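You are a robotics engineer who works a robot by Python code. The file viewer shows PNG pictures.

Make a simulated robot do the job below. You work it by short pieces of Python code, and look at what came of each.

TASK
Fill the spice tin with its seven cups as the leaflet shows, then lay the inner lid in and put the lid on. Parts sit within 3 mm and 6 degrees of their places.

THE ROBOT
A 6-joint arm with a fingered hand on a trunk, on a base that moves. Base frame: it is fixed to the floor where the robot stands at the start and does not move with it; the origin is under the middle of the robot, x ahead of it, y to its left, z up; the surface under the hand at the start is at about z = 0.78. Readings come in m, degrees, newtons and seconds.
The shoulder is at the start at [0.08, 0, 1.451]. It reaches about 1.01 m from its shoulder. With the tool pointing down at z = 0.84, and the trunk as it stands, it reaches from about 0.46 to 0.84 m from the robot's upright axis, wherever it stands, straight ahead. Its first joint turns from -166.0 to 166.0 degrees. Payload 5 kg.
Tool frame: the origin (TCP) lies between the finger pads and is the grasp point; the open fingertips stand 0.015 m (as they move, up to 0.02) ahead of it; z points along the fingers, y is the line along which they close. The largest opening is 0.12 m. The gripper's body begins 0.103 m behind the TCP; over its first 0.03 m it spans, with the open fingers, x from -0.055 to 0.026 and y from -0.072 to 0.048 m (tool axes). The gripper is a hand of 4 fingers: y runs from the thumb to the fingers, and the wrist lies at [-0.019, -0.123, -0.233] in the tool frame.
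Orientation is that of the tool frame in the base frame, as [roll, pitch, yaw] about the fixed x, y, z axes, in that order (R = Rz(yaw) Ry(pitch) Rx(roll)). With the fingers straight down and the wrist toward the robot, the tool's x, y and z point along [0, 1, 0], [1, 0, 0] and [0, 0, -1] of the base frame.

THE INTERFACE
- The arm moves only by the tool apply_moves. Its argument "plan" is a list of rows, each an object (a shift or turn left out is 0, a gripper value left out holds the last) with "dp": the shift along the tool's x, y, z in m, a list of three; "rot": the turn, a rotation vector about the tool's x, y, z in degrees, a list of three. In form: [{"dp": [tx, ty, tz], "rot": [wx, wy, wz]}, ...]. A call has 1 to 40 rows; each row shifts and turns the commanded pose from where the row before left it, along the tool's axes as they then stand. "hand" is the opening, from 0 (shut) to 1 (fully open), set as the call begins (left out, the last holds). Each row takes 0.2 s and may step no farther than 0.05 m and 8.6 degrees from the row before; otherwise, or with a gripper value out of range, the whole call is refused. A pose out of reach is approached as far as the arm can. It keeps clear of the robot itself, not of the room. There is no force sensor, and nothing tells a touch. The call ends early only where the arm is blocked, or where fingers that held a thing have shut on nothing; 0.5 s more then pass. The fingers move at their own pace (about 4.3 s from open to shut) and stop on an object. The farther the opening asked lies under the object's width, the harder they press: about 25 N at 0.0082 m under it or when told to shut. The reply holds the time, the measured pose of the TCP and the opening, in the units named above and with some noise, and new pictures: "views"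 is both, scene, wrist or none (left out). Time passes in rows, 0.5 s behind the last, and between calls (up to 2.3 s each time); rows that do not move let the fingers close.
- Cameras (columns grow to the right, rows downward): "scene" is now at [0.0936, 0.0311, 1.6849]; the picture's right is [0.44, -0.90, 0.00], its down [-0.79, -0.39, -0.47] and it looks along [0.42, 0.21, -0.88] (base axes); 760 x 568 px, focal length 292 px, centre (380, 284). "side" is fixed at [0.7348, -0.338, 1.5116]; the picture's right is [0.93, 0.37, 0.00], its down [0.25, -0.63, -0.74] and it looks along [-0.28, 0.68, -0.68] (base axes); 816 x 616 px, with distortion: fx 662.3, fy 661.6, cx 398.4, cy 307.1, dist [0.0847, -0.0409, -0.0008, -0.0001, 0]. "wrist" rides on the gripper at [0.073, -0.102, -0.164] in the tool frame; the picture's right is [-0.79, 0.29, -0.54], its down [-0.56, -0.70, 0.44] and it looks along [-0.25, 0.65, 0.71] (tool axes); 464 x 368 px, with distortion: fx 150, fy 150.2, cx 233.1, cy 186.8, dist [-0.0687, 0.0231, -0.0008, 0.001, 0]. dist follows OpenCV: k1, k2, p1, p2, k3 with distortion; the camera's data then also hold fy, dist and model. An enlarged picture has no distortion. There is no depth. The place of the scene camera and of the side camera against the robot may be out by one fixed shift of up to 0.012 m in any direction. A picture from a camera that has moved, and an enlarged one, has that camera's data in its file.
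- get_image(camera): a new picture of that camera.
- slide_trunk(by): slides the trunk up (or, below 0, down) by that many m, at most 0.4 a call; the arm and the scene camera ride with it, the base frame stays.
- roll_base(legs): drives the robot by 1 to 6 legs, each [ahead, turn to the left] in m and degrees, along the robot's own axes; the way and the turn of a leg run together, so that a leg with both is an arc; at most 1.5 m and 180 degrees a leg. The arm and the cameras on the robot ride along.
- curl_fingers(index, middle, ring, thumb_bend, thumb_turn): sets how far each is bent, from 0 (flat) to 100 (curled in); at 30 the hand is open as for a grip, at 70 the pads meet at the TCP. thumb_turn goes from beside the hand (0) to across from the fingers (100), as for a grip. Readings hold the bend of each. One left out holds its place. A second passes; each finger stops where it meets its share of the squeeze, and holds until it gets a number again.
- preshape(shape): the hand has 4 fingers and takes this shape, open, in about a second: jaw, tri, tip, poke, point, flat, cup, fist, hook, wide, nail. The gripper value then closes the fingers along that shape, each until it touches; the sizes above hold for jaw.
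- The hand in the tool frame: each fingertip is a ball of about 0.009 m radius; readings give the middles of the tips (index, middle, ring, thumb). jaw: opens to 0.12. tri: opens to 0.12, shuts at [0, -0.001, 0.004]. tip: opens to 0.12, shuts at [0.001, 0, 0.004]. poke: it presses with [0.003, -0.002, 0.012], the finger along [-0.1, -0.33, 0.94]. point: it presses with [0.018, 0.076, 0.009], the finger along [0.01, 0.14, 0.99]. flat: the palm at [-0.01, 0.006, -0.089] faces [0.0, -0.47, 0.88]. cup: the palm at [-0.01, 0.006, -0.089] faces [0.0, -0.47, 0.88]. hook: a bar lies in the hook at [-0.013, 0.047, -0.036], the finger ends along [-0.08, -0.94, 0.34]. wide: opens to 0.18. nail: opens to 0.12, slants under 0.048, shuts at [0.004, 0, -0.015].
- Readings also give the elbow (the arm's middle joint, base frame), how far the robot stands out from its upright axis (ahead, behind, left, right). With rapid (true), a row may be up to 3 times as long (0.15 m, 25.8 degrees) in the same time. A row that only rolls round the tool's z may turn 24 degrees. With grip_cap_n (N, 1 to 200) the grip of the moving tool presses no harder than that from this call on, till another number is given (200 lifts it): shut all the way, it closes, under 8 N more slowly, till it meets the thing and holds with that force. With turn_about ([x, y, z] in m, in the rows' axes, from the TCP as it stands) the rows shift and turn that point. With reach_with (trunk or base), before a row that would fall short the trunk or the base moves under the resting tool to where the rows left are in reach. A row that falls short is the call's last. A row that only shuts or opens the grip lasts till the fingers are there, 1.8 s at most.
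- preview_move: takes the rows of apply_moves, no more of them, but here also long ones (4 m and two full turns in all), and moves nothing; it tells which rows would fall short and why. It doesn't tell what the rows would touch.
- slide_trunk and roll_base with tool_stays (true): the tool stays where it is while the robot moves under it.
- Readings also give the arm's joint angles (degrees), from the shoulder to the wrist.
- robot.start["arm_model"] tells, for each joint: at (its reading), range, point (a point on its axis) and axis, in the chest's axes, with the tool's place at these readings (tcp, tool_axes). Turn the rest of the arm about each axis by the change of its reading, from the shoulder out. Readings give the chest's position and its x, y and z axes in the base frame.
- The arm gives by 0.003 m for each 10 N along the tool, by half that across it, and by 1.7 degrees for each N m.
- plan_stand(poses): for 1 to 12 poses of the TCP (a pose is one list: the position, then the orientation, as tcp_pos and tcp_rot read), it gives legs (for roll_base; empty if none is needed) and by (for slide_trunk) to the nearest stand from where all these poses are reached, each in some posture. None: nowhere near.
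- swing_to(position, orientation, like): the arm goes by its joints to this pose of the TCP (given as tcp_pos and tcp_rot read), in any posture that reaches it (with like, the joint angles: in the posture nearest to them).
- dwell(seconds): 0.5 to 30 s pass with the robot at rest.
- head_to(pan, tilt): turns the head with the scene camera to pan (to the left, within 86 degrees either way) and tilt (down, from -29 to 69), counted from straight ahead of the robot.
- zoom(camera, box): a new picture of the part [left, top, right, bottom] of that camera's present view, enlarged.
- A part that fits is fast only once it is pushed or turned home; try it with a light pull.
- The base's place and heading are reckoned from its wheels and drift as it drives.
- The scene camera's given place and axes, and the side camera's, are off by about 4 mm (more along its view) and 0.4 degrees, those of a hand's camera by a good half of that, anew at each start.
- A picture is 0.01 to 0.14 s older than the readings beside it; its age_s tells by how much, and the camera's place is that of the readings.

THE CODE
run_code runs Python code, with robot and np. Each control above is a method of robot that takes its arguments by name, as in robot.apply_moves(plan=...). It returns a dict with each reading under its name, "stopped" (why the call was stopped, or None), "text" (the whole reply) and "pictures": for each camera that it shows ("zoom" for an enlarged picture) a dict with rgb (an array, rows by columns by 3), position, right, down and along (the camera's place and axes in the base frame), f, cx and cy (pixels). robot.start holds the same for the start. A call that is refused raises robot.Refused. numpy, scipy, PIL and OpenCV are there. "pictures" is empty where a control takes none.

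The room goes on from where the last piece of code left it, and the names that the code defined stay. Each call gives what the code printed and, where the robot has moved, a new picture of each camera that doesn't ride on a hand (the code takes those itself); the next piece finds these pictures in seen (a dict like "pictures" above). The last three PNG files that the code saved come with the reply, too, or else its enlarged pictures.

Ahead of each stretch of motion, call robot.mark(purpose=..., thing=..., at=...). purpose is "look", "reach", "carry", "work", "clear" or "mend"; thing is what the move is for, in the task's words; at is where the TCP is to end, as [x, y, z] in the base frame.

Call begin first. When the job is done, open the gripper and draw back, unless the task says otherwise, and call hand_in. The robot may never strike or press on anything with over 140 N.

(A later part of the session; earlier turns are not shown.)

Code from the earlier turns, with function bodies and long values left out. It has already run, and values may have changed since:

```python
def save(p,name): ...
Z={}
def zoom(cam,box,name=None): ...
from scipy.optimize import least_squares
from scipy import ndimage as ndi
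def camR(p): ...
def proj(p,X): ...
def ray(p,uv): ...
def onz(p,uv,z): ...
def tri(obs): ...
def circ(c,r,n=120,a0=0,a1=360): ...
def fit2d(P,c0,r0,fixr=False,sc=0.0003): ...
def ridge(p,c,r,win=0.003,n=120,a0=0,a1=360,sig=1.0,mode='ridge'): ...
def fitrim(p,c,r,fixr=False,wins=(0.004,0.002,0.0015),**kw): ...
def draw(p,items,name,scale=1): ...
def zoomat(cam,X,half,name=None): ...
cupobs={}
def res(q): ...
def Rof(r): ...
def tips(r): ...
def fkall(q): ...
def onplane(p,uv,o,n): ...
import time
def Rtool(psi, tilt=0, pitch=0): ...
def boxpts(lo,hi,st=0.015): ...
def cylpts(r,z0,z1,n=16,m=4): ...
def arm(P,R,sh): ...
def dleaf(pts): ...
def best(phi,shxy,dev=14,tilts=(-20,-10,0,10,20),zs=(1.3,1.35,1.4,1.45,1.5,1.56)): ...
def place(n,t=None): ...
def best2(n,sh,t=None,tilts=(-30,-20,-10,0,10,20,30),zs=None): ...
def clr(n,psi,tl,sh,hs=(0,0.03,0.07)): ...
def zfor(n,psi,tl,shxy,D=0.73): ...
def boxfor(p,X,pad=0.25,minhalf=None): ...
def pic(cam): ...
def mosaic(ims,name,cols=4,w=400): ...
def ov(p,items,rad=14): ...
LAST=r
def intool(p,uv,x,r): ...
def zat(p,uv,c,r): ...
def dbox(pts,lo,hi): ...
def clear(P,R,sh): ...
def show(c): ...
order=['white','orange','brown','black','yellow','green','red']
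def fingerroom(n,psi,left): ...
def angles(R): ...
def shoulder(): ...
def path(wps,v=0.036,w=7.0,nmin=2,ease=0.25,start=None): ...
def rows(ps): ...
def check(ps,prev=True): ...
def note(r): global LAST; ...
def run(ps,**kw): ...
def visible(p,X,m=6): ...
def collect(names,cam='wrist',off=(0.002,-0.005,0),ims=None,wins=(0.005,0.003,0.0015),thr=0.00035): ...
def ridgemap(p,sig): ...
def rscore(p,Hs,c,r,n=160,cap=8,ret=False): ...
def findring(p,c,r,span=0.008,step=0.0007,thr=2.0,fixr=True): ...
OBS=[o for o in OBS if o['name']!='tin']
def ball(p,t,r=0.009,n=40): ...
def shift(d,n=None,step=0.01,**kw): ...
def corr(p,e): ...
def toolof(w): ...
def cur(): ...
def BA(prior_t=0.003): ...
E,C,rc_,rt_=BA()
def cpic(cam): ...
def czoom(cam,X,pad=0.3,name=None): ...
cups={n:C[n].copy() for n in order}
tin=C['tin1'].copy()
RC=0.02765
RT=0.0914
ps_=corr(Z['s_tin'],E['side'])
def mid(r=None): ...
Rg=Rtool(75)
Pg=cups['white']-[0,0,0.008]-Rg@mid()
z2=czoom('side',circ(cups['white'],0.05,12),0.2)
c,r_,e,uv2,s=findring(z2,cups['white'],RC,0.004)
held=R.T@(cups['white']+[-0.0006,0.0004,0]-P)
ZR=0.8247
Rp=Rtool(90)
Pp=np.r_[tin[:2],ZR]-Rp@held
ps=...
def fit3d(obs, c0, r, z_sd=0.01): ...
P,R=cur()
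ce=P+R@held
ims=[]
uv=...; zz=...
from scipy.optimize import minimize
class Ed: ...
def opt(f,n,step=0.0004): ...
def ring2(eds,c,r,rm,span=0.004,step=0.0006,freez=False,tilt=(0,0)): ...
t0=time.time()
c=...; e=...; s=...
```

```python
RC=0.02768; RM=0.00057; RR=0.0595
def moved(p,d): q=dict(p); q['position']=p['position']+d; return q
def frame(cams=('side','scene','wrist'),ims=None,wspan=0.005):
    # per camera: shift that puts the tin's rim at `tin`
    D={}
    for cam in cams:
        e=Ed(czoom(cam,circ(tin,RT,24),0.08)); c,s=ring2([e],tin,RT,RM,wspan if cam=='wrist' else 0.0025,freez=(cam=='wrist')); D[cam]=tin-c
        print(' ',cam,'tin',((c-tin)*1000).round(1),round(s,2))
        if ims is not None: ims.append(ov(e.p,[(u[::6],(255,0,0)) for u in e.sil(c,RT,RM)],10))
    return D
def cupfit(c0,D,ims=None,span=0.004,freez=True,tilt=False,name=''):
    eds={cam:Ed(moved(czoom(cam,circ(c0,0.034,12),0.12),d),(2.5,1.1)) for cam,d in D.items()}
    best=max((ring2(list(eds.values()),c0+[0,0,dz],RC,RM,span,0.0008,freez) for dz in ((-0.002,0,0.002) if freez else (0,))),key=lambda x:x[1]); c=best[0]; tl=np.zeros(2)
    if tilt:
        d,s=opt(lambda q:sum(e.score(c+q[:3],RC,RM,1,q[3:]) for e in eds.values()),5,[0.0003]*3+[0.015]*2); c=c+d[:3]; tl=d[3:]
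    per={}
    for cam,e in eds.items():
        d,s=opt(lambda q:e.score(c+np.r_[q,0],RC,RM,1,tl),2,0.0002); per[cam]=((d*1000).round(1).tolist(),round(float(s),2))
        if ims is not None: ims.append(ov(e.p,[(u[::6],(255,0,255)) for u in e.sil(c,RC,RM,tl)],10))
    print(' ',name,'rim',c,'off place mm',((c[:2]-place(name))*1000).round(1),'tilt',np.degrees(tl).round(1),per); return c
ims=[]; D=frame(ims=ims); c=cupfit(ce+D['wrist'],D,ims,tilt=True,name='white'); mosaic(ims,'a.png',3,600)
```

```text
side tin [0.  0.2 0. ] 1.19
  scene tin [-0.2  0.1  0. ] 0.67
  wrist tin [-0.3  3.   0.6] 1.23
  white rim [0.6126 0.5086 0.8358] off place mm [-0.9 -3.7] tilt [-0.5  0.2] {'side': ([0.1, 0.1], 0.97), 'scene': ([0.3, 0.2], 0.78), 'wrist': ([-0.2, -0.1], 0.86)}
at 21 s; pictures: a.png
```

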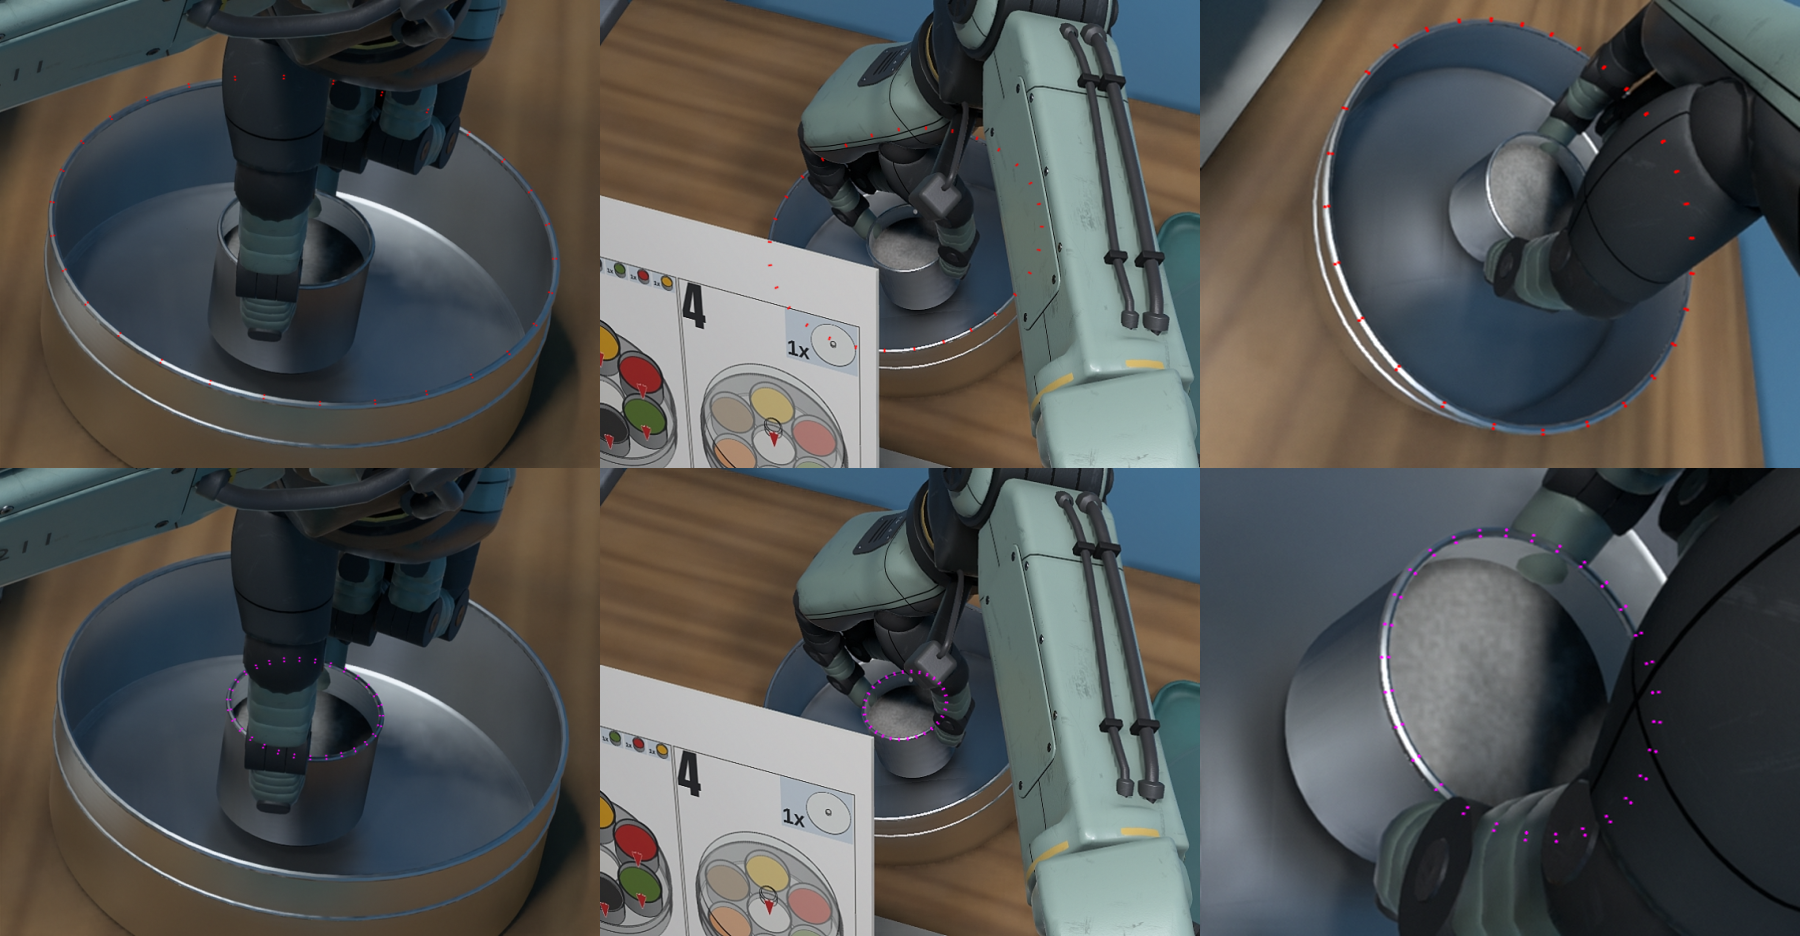

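```python
def step(n,c,z,tgt=None,rows_=2,ims=None,cams=('side','scene','wrist'),tilt=True,gain=1.0):
    tgt=place(n) if tgt is None else tgt
    d=np.r_[(tgt-c[:2])*gain,z-c[2]]; P,R=cur()
    ps=[(P,R)]+[(P+np.r_[d[:2]*min(1,k/max(1,rows_//2)),d[2]*k/rows_],R) for k in range(1,rows_+1)]
    run(ps); P2,_=cur(); print('  asked',(d*1000).round(1),'read',((P2-P)*1000).round(1))
    D=frame(cams,ims); return cupfit(c+d,D,ims,0.003,tilt=tilt,name=n)
c=step('white',c,0.8262)
```

```text
t 21.6 stop None tcp [0.6124, 0.5179, 0.8242] [90.2  0.2 -0.3] w 0.0494 I [-0.0003, 0.0323, 0.0048] T [0.0018, -0.0353, 0.0027] bend [53.0, 100.0, 100.0, 52.0, 100.0] chest [0.0687, 0.0003, 1.3416] q [-39.0, 38.2, 0.0, 60.1, 29.3, -75.0, -52.8]
  asked [ 0.9  3.7 -9.6] read [ 2.5  4.4 -7.7]
  side tin [0.  0.2 0. ] 1.17
  scene tin [-0.   0.1  0. ] 0.59
  wrist tin [0.7 4.3 0.6] 1.21
  white rim [0.6133 0.5118 0.8288] off place mm [-0.1 -0.5] tilt [-1.1 -0.1] {'side': ([0.1, 0.0], 0.92), 'scene': ([-0.3, 0.6], 0.72), 'wrist': ([-0.1, -0.1], 0.75)}
at 22 s; pictures: scene, side, 175_zoom.png, 177_zoom.png, 179_zoom.png
```

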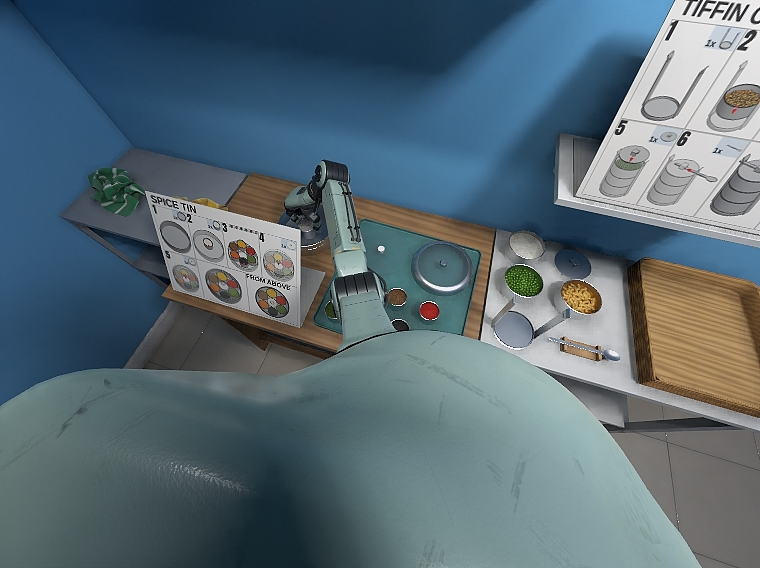

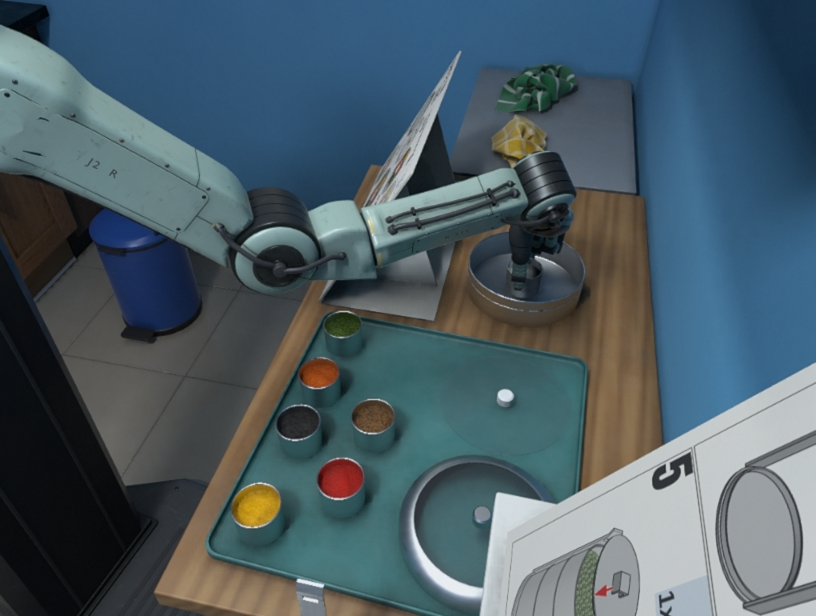

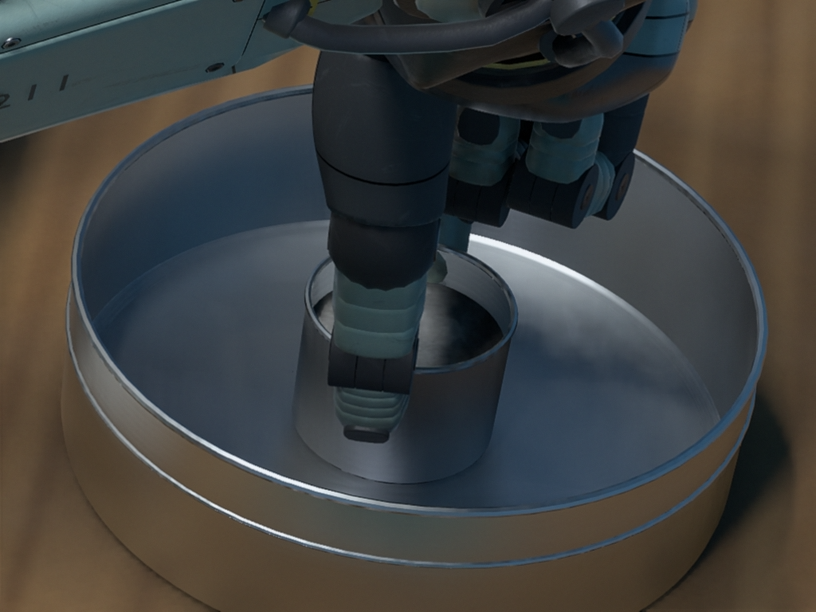

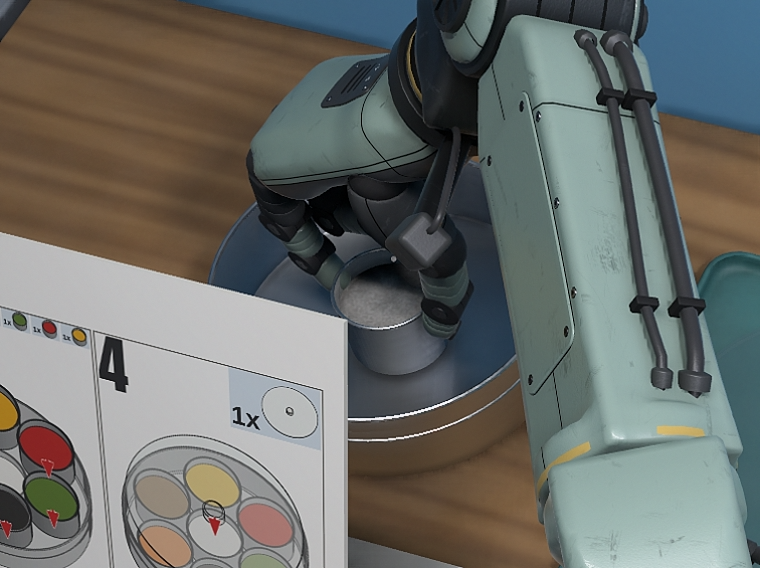

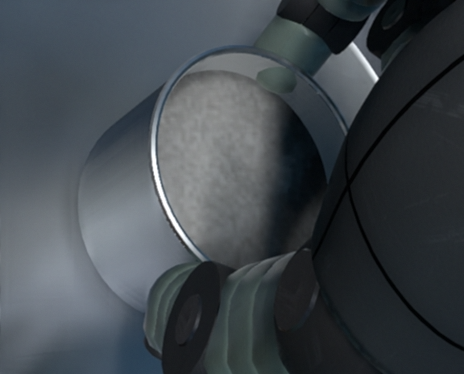

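```python
ims=[]; c=step('white',c,c[2]-0.0015,rows_=1,ims=ims); mosaic(ims[3:],'a.png',3,500)
```

```text
t 22.2 stop None tcp [0.6138, 0.5171, 0.8227] [90.2  0.2 -0.3] w 0.0494 I [-0.0003, 0.0323, 0.0048] T [0.0018, -0.0353, 0.0027] bend [53.0, 100.0, 100.0, 52.0, 100.0] chest [0.0685, -0.0001, 1.3415] q [-39.0, 38.3, 0.0, 59.7, 29.3, -74.7, -52.9]
  asked [ 0.1  0.5 -1.5] read [-0.8  0.3 -2.9]
  side tin [0.1 0.1 0. ] 1.16
  scene tin [-0.2  0.1  0. ] 0.58
  wrist tin [-0.1  4.2 -1.1] 1.21
  white rim [0.6129 0.5117 0.8294] off place mm [-0.5 -0.7] tilt [-0.5 -0.1] {'side': ([0.1, 0.0], 0.8), 'scene': ([0.0, 0.4], 0.73), 'wrist': ([-0.1, -0.1], 0.74)}
at 22 s; pictures: scene, side, a.png
```

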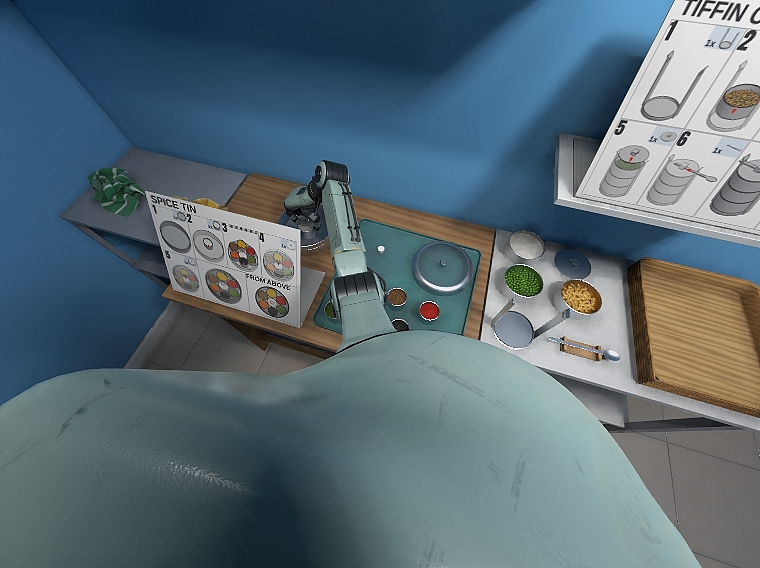

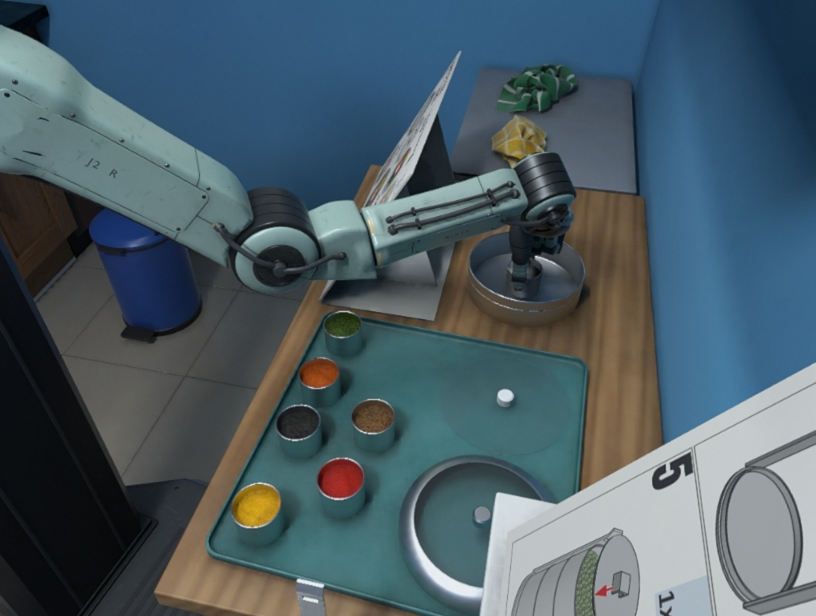

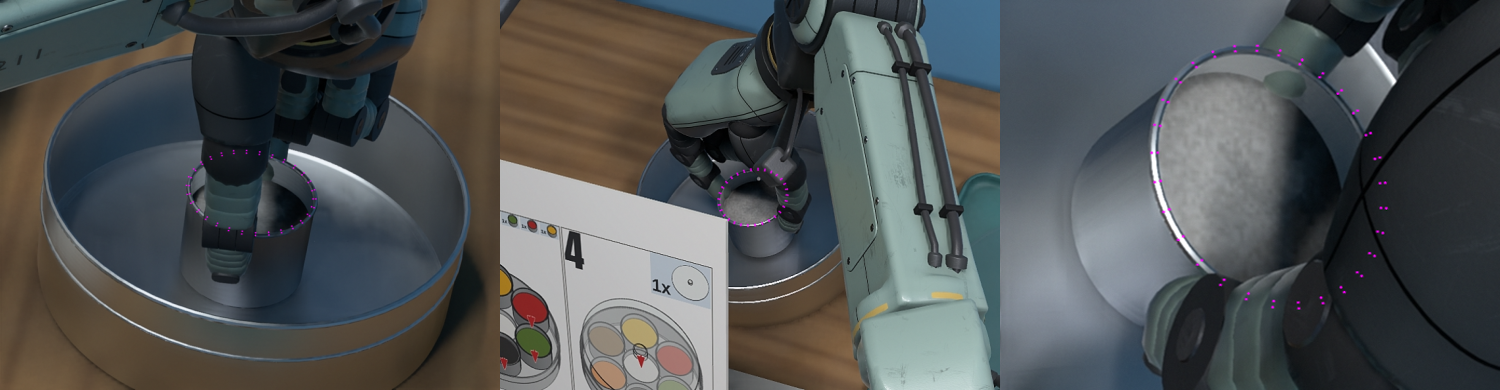

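```python
ZR=0.829; P,R=cur()
robot.mark(purpose='clear',thing='white cup',at=(P+[0,0,0.04]).tolist())
note(robot.apply_moves(plan=[{}],hand=0.5))
ims=[]; D=frame(); c=cupfit(c,D,ims,0.003,tilt=True,name='white'); mosaic(ims,'a.png',3,600)
```

```text
t 23.7 stop None tcp [0.6126, 0.5181, 0.8211] [90.2  0.2 -0.2] w 0.061 I [-0.0002, 0.0391, 0.0047] T [0.0009, -0.041, 0.0028] bend [49.0, 94.0, 96.0, 49.0, 100.0] chest [0.0691, 0.0006, 1.3415] q [-39.0, 38.3, 0.0, 59.5, 29.3, -74.5, -53.0]
  side tin [0.  0.2 0. ] 1.18
  scene tin [-0.2  0.2  0. ] 0.58
  wrist tin [-1.   4.2 -0. ] 1.23
  white rim [0.6133 0.5121 0.8286] off place mm [-0.1 -0.2] tilt [-1.2 -0. ] {'side': ([0.0, -0.0], 0.9), 'scene': ([0.0, 0.5], 0.77), 'wrist': ([-0.1, -0.2], 0.74)}
at 24 s; pictures: scene, side, a.png
```

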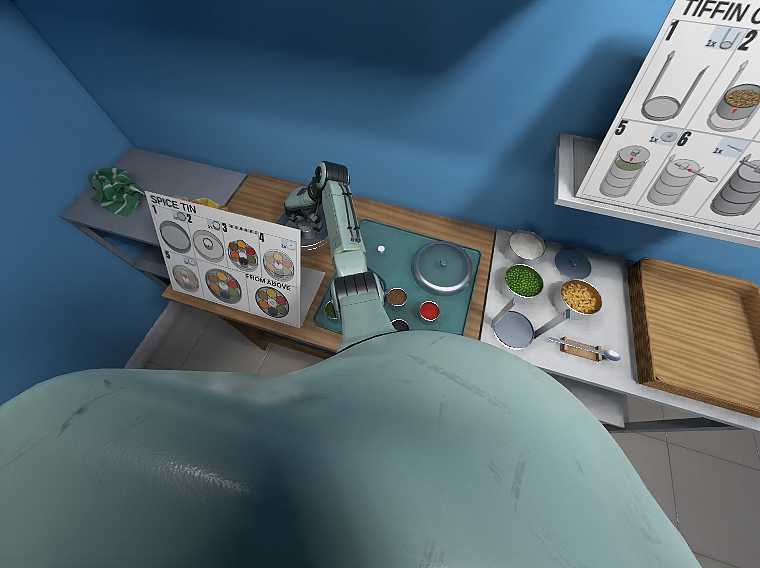

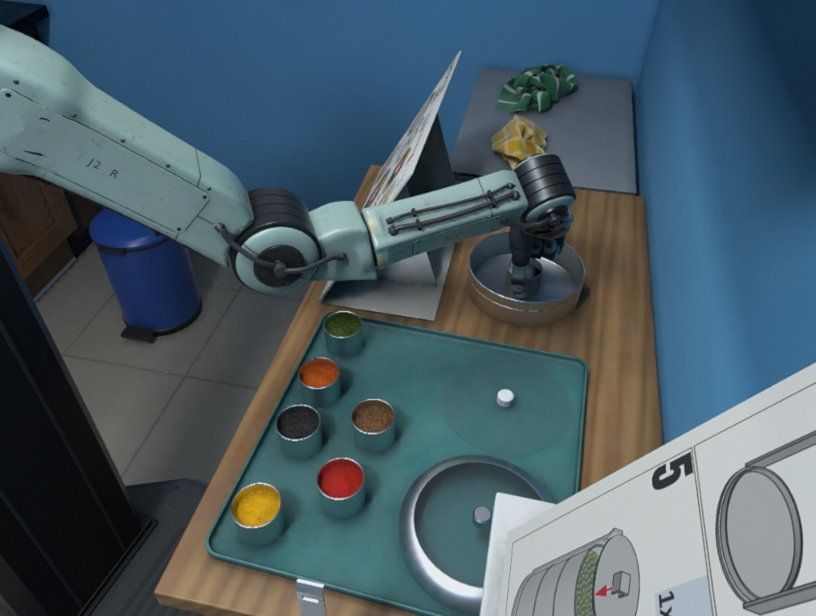

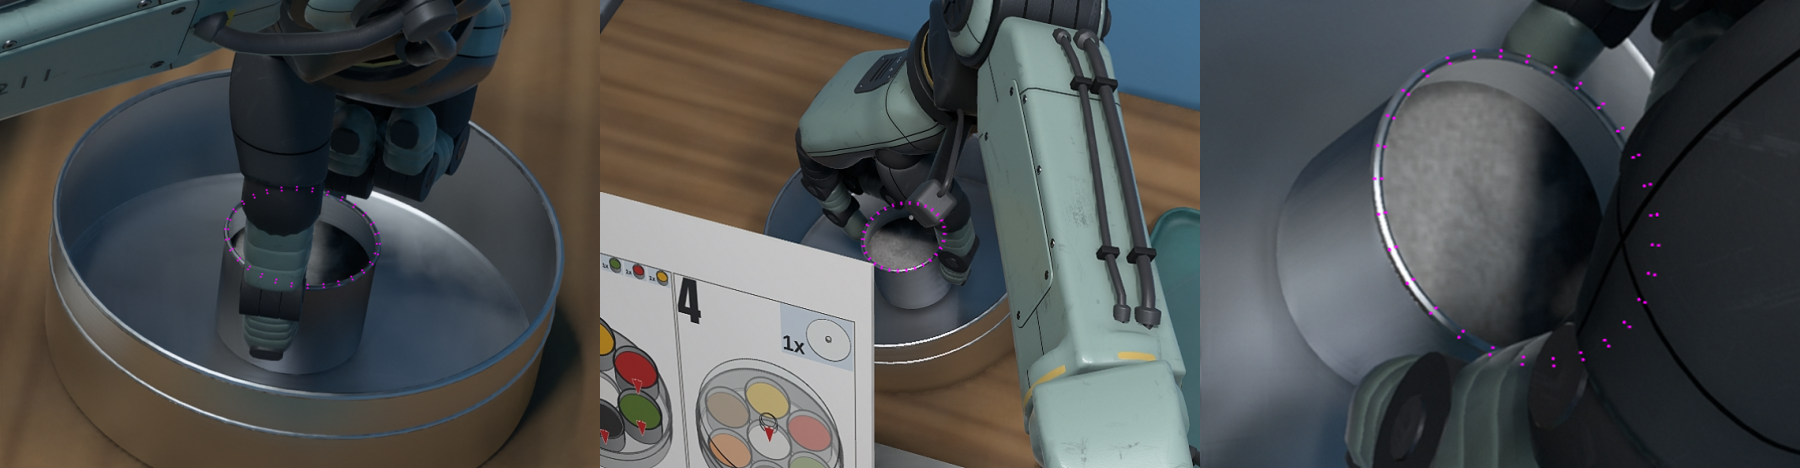

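```python
placed={'white':c.copy()}
P,R=cur(); P=P+D['wrist']
zz=czoom('scene',circ(P+[0,0,0.01],0.05,12),0.1); 
it=[(ball(zz,P+R@np.array(LAST['fingertips'][i])),(255,0,0)) for i in (0,3)]
for s_,i in ((1,0),(-1,3)):
    for a,col in ((0,(255,255,0)),(20,(0,255,0))):
        it.append((proj(zz,[P+R@(np.array(LAST['fingertips'][i])+l*np.array([0,s_*np.sin(np.radians(a)),-np.cos(np.radians(a))])) for l in np.arange(0,0.031,0.003)]),col))
draw(zz,it,'a.png',1.6)
def fingers(n,psi,tilt,delta,half,nb,depth=0.006,c=None,sl=(22,12)):
    R=Rtool(psi,tilt); R0=Rtool(psi); c=place(n) if c is None else c; out=[]
    for s_,a in ((1,sl[0]),(-1,sl[1])):
        b=np.r_[c,ZR-depth]+R0[:,0]*delta+R0[:,1]*s_*half; l=np.arange(0,0.03,0.002)
        X=b+np.outer(l,R@np.array([0,s_*np.sin(np.radians(a)),-np.cos(np.radians(a))]))
        w=np.hypot(np.clip(0.09085-np.linalg.norm(X[:,:2]-tin[:2],axis=1),0,None),np.clip(X[:,2]-0.836,0,None)).min()-0.009
        k=min(np.hypot(np.clip(np.linalg.norm(X[:,:2]-(placed[m][:2] if m in placed else place(m)),axis=1)-0.02825,0,None),np.clip(X[:,2]-0.8295,0,None)).min()-0.009 for m in nb)
        out+=[w,k]
    return np.array(out)*1000
order=['white','brown','orange','black','green','red','yellow']
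opts={'brown':([130,136,142],[-25,-15]),'orange':([40,46,52],[15,25]),'black':([98,104],[0,8]),'green':([150,156,164],[-20,-10]),'red':([38,44],[0,8]),'yellow':([90],[0,-8])}
for i,n in enumerate(order[1:],1):
    for psi in opts[n][0]:
        for t in opts[n][1]:
            cs=[clear(np.r_[place(n),0.828+h],Rtool(psi+9.3,t),shoulder()) for h in (0,0.03,0.06)]
            a=' --' if any(c_ is None for c_ in cs) else 'leaf %d/%d D%d q%d'%(min(c_['leaf'] for c_ in cs)*1e3,min(c_['axis'] for c_ in cs)*1e3,cs[0]['D']*1e3,cs[2]['q6']*1e3)
            sg=np.sign(Rtool(psi+9.3)[:2,0]@(place(n)-tin[:2]))
            print(n,psi,t,a,' '.join('d%+d:%s'%(sg*d*1000,fingers(n,psi+9.3,t,sg*d,np.sqrt(0.03725**2-d*d)+0.0015,order[:i]).round(1)) for d in (0,0.003,0.006)))
```

```text
brown 130 -25 leaf 37/108 D737 q82 d+0:[-0.  44.3 23.  17.9] d-3:[-1.8 46.3 20.2 20.5] d-6:[-3.4 48.1 17.4 23. ]
brown 130 -15  -- d+0:[-1.4 44.3 23.  20.2] d-3:[-3.2 46.4 20.2 22.9] d-6:[-4.8 48.3 17.4 25.6]
brown 136 -25  -- d+0:[ 3.4 41.3 19.2 22. ] d-3:[ 1.2 43.3 16.5 24.5] d-6:[-0.8 45.2 13.8 26.9]
brown 136 -15  -- d+0:[ 1.9 41.5 19.2 24.2] d-3:[-0.  43.6 16.5 26.9] d-6:[-1.9 45.7 13.8 29.4]
brown 142 -25  -- d+0:[ 6.5 37.9 15.5 26.1] d-3:[ 4.2 40.  12.9 28.4] d-6:[ 2.  42.  10.3 30.7]
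brown 142 -15  -- d+0:[ 5.5 38.4 15.5 28.2] d-3:[ 3.4 40.7 12.9 30.7] d-6:[ 1.4 42.9 10.3 33.1]
orange 40 15 leaf 3/46 D649 q75 d+0:[ 4.3 -0.9 16.7 26.6] d+3:[ 2.2  2.  14.1 29.2] d+6:[ 0.3  4.9 11.5 31.7]
orange 40 25 leaf 28/76 D660 q73 d+0:[ 5.4 -2.5 16.7 24.5] d+3:[ 3.2  0.1 14.1 26.9] d+6:[ 1.   2.8 11.5 29.2]
orange 46 15 leaf 11/55 D658 q75 d+0:[ 0.8  3.4 20.4 22.7] d+3:[-1.1  6.3 17.7 25.3] d+6:[-2.9  9.2 15.  27.9]
orange 46 25 leaf 32/84 D673 q74 d+0:[ 2.3  1.5 20.4 20.4] d+3:[ 0.3  4.2 17.7 22.9] d+6:[-1.7  7.  15.  25.4]
orange 52 15 leaf 16/63 D668 q77 d+0:[-2.4  7.8 24.3 18.6] d+3:[-4.2 10.7 21.4 21.3] d+6:[-5.7 13.5 18.6 24. ]
orange 52 25 leaf 36/91 D687 q76 d+0:[-1.1  5.8 24.3 16.3] d+3:[-2.8  8.5 21.4 18.9] d+6:[-4.4 11.2 18.6 21.4]
black 98 0 leaf 30/89 D665 q93 d+0:[ 2.7 -0.2 14.1 28.8] d+3:[ 0.6  2.8 11.5 31.5] d+6:[-1.4  5.8  9.1 34. ]
black 98 8 leaf 37/99 D695 q95 d+0:[ 4.2 -1.2 15.5 28.7] d+3:[ 2.1  1.7 12.9 31.3] d+6:[ 0.1  4.6 10.3 33.8]
black 104 0 leaf 31/91 D677 q95 d+0:[-0.6  4.1 18.  25.2] d+3:[-2.6  7.1 15.3 27.9] d+6:[-4.4 10.1 12.7 30.6]
black 104 8 leaf 37/99 D707 q97 d+0:[ 0.8  3.1 19.2 24.9] d+3:[-1.2  6.  16.5 27.5] d+6:[-3.   9.  13.8 30.2]
green 150 -20 leaf 83/146 D704 q108 d+0:[ 2.3 -4.9  4.1 33.5] d+3:[ 0.1 -2.1  1.9 36. ] d+6:[-1.9  0.9 -0.3 38.4]
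green 150 -10 leaf 68/137 D732 q109 d+0:[ 5.  -4.9  6.8 33.5] d+3:[ 2.8 -2.1  4.5 36. ] d+6:[ 0.6  0.9  2.2 38.4]
green 156 -20 leaf 81/145 D717 q110 d+0:[-0.8 -1.   7.4 30.1] d+3:[-2.8  1.9  5.  32.6] d+6:[-4.7  4.9  2.7 35.2]
green 156 -10 leaf 67/140 D743 q110 d+0:[ 1.6 -1.  10.3 30.1] d+3:[-0.5  1.9  7.8 32.6] d+6:[-2.4  4.9  5.5 35.2]
green 164 -20 leaf 77/145 D734 q112 d+0:[-4.5  4.3 11.9 25.2] d+3:[-6.4  7.3  9.4 27.9] d+6:[-8.  10.3  7.  30.6]
green 164 -10  -- d+0:[-2.4  4.3 15.2 25.2] d+3:[-4.4  7.3 12.6 27.9] d+6:[-6.2 10.3 10.1 30.6]
red 38 0 leaf 40/92 D630 q78 d+0:[12.5 29.1  4.6  0. ] d-3:[10.  31.7  2.4  3. ] d-6:[ 7.7 34.3  0.3  6. ]
red 38 8 leaf 55/119 D637 q78 d+0:[10.3 29.1  2.9  0.3] d-3:[ 7.9 31.7  0.7  3.2] d-6:[ 5.7 34.3 -1.3  6.2]
red 44 0 leaf 42/102 D634 q78 d+0:[16.5 25.4  1.4  4.2] d-3:[14.  28.2 -0.7  7.2] d-6:[11.5 30.8 -2.7 10.2]
red 44 8 leaf 58/128 D644 q79 d+0:[14.2 25.4 -0.1  4.3] d-3:[11.7 28.2 -2.1  7.3] d-6:[ 9.3 30.8 -4.1 10.3]
yellow 90 0 leaf 71/147 D746 q78 d+0:[ 7.4 -5.8  9.2 -5.3] d-3:[ 5.1 -3.   6.8 -2.5] d-6:[ 2.9 -0.   4.5  0.4]
yellow 90 -8 leaf 60/121 D719 q78 d+0:[ 9.1 -6.7 10.8 -6.2] d-3:[ 6.8 -4.   8.4 -3.5] d-6:[ 4.6 -1.   6.  -0.6]
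at 24 s; pictures: a.png
```

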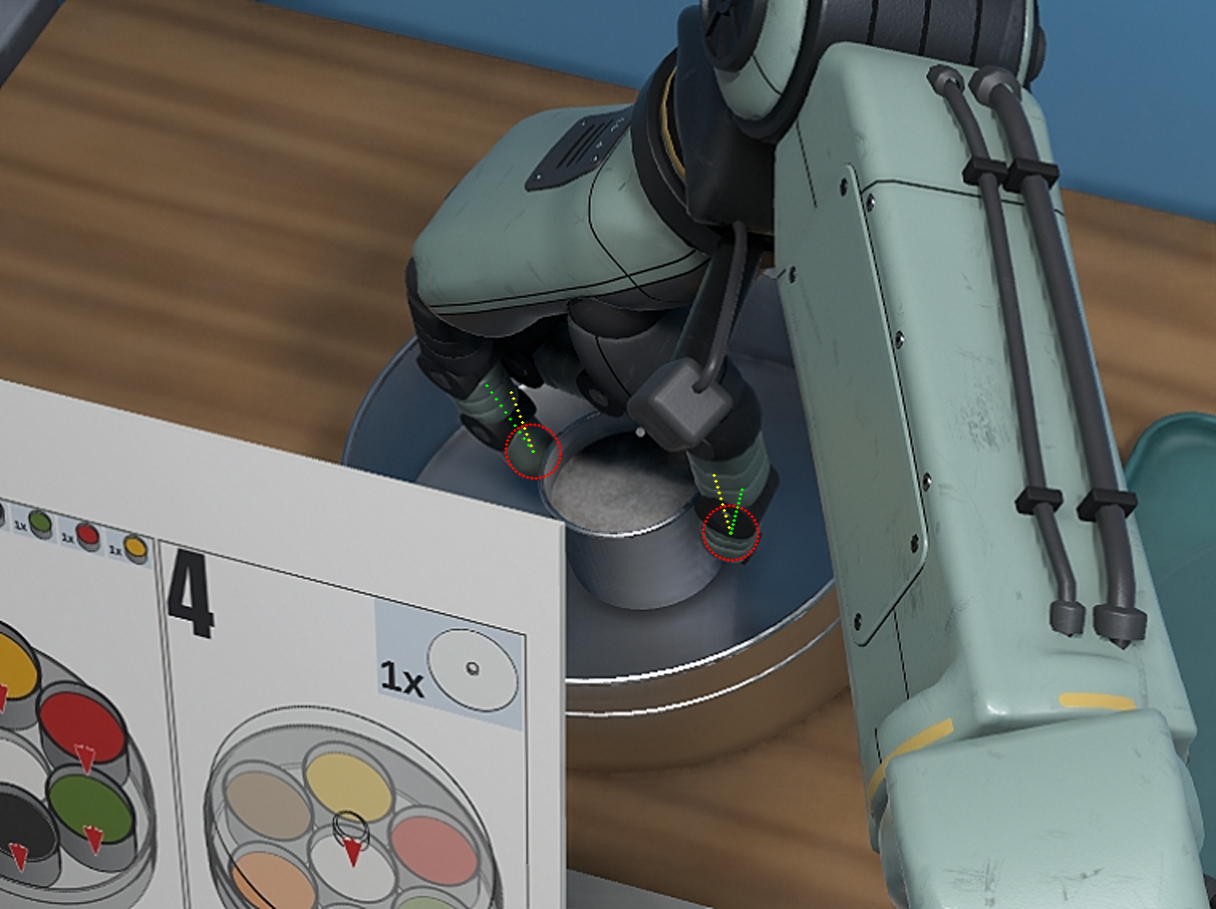

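```python
def bestgrip(n,nb,sh,last=False):
    res=[]
    base={'brown':150,'orange':30,'black':90,'green':150,'red':30,'yellow':90}[n]
    for psi in range(base-20,base+21,2):
        for t in range(-30,29,4):
            cs=[clear(np.r_[place(n),0.828+h],Rtool(psi+9.3,t),sh) for h in (0,0.056)]
            if any(c_ is None for c_ in cs) or cs[0]['D']>0.735 or cs[1]['q6']>0.1115: continue
            lf=min(c_['leaf'] for c_ in cs)
            if lf<0.030: continue
            sg=np.sign(Rtool(psi+9.3)[:2,0]@(place(n)-tin[:2]))
            for d in ((0.006,0.007,0.008) if last else (0,0.002)):
                f=fingers(n,psi+9.3,t,sg*d,np.sqrt(0.03725**2-d*d)+0.001,nb,sl=(28,15))
                res.append((min(f.min(),3.5)-0.02*abs(t)-100*d,psi,t,sg*d,f.round(1),round(lf*1e3),round(cs[0]['D']*1e3),round(cs[1]['q6']*1e3)))
    return max(res,key=lambda x:x[0])[1:] if res else None
for z_ in (1.3415,1.32):
  for od in (['brown','orange','black','green','red','yellow'],['brown','orange','yellow','red','green','black']):
    print(z_,od)
    for i,n in enumerate(od): print('   ',n,bestgrip(n,['white']+od[:i],np.array([0.149,0,z_]),i==5))
```

```text
1.3415 ['brown', 'orange', 'black', 'green', 'red', 'yellow']
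    brown (134, -30, np.float64(-0.0), array([ 1.8, 42.1, 20.6, 19.5]), 43, 734, 81)
    orange (46, 26, np.float64(0.0), array([ 1.3,  1.4, 20.6, 20.4]), 36, 676, 74)
    black (102, 10, np.float64(0.0), array([ 1.2,  1.3, 18.2, 25.9]), 39, 712, 97)
    green (154, -14, np.float64(0.002), array([-0.6, -0.3,  6.2, 32.7]), 73, 729, 110)
    red (42, -2, np.float64(-0.0), array([14.8, 26.5,  2.6,  2.6]), 38, 631, 78)
    yellow (90, -6, np.float64(-0.008), array([2. , 1. , 4.1, 1.7]), 63, 726, 78)
1.3415 ['brown', 'orange', 'yellow', 'red', 'green', 'black']
    brown (134, -30, np.float64(-0.0), array([ 1.8, 42.1, 20.6, 19.5]), 43, 734, 81)
    orange (46, 26, np.float64(0.0), array([ 1.3,  1.4, 20.6, 20.4]), 36, 676, 74)
    yellow (78, -10, np.float64(-0.0), array([ 1.2,  1.3, 18.2, 26.1]), 50, 696, 74)
    red (24, 2, np.float64(-0.002), array([ 1. ,  0.5, 10.5, 31.5]), 38, 626, 78)
    green (140, -6, np.float64(0.0), array([11.2, 27.4,  2.1,  1.7]), 70, 727, 107)
    black (90, 6, np.float64(0.008), array([2. , 1. , 4.1, 1.7]), 34, 672, 92)
1.32 ['brown', 'orange', 'black', 'green', 'red', 'yellow']
    brown (138, -30, np.float64(-0.0), array([ 4.3, 40.1, 18.2, 22.3]), 46, 734, 85)
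    orange (46, 26, np.float64(0.0), array([ 1.3,  1.4, 20.6, 20.4]), 39, 666, 77)
    black (102, 10, np.float64(0.0), array([ 1.2,  1.3, 18.2, 25.9]), 39, 703, 99)
    green (152, -18, np.float64(0.002), array([-0.6, -1.5,  3.9, 33.8]), 79, 706, 111)
    red (42, -2, np.float64(-0.0), array([14.8, 26.5,  2.6,  2.6]), 38, 622, 81)
    yellow (90, -2, np.float64(-0.008), array([1.1, 1.6, 3.3, 2.2]), 67, 732, 81)
1.32 ['brown', 'orange', 'yellow', 'red', 'green', 'black']
    brown (138, -30, np.float64(-0.0), array([ 4.3, 40.1, 18.2, 22.3]), 46, 734, 85)
    orange (46, 26, np.float64(0.0), array([ 1.3,  1.4, 20.6, 20.4]), 39, 666, 77)
    yellow (78, -10, np.float64(-0.0), array([ 1.2,  1.3, 18.2, 26.1]), 53, 688, 77)
    red (24, 2, np.float64(-0.002), array([ 1. ,  0.5, 10.5, 31.5]), 38, 617, 81)
    green (138, -2, np.float64(0.0), array([13.7, 26.2,  1.8,  3. ]), 67, 730, 110)
    black (90, 6, np.float64(0.008), array([2. , 1. , 4.1, 1.7]), 34, 663, 95)
at 24 s; pictures: none, as the robot has not moved
```

```python
G={'brown':dict(pick=60,psi=135+9.3,tilt=-30,d=0),'orange':dict(pick=30,psi=46+9.3,tilt=25,d=0),'black':dict(pick=40,psi=102+9.3,tilt=10,d=0),
   'green':dict(pick=85,psi=155+9.3,tilt=-13,d=0.0015),'red':dict(pick=20,psi=42+9.3,tilt=0,d=0),'yellow':dict(pick=25,psi=90+9.3,tilt=-5,d=-0.0075)}
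MID=np.array([0.0003,-0.001,0.004]); DEPTH=0.006
def grasp_pose(n,c=None):
    g=G[n]; c=cups[n] if c is None else c
    return c-[0,0,g.get('depth',DEPTH)]+Rtool(g['pick'])[:,0]*g['d']-Rtool(g['pick'],g['tilt'])@MID
def to_pick(n,lift=0.03,via=(0.585,0.36),go=True):
    g=G[n]; P,R=cur(); a=angles(R); Pg=grasp_pose(n)
    w=[[P[0],P[1],P[2]+lift,*a]] if lift else []
    w+=[[via[0],via[1],0.878,0.55*a[0]+0.45*g['pick'],0.5*a[1]+0.5*g['tilt']],[Pg[0]+0.003,Pg[1]+0.004,0.870,g['pick'],g['tilt']],[Pg[0],Pg[1],Pg[2]+0.022,g['pick'],g['tilt']]]
    ps=path(w,v=0.04); m=check(ps)
    if go and m['leaf']>0.025 and m['q6']<0.114 and m['D']>0.295:
        robot.mark(purpose='reach',thing=n+' cup',at=Pg.tolist()); run(ps,hand=0.625); return True
    print('NOT RUN'); return False
def seecup(n,ims=None,span=0.006):
    e=Ed(czoom('wrist',circ(cups[n],0.036,12),0.12),(2.5,1.1)); c,s=ring2([e],cups[n],RC,RM,span,0.0008)
    c3,s3=ring2([e],c,RC,RM,0.0008,0.0008,True)
    P,R=cur(); d=grasp_pose(n,c)-P+ (Rtool(G[n]['pick'],G[n]['tilt'])-R)@MID
    print(' ',n,'seen off',((c-cups[n])*1e3).round(1),round(s,2),'free',((c3-cups[n])*1e3).round(1),round(s3,2),'to go',(d*1e3).round(1),'in hand axes',(d@Rtool(G[n]['pick'])*1e3).round(1),'read diff',((P-LAST['tcp_pos'])*1e3).round(1))
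    if ims is not None: ims.append(ov(e.p,[(u[::6],(255,0,255)) for u in e.sil(c,RC,RM)],10))
    return d
if to_pick('brown',via=(0.60,0.33)):
    ims=[]; d=seecup('brown',ims); D=frame(('side','scene')); placed['white']=cupfit(placed['white'],D,ims,0.002,name='white'); mosaic(ims,'a.png',3,500)
```

```text
16 rows leaf 33 axis 99 shelf 293 tiffin 205 table 88 cups 54 wall 138 q6 87 D 347 Dmax 687
would fall short: row 14, 15, 16 (row 14: the arm would meet the robot's body; short by 0.007 m and 0.0 degrees; the last pose is in reach with the trunk moved by -0.05 m; with reach_with the robot looks for a place from which the rows are in reach)
fingertips at the last pose, as now bent (base frame): [[0.528, 0.175, 0.845], [0.487, 0.148, 0.906], [0.496, 0.138, 0.925], [0.487, 0.106, 0.847]]
t 27.0 stop None tcp [0.5131, 0.152, 0.8692] [ 60.5 -29.8   0.1] w 0.074 I [-0.0001, 0.0464, 0.0051] T [-0.0001, -0.0478, 0.0031] bend [44.0, 93.0, 95.0, 47.0, 100.0] chest [0.0698, -0.0003, 1.3414] q [-23.2, -16.0, 0.0, 136.9, 2.8, -74.8, -47.1]
  brown seen off [0.6 0.3 0. ] 1.67 free [ 1.3  0.4 -0.7] 1.72 to go [ -8.5  -7.8 -42.7] in hand axes [  3.4 -11.   42.7] read diff [ 0.  -0.1  0.2]
  side tin [0.1 0.1 0. ] 1.51
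  scene tin [-0.3  0.2  0. ] 1.36
  white rim [0.6133 0.5129 0.8283] off place mm [-0.1  0.5] tilt [0. 0.] {'side': ([0.0, 0.1], 1.5), 'scene': ([-0.1, -0.1], 1.29)}
at 27 s; pictures: scene, side, a.png
```

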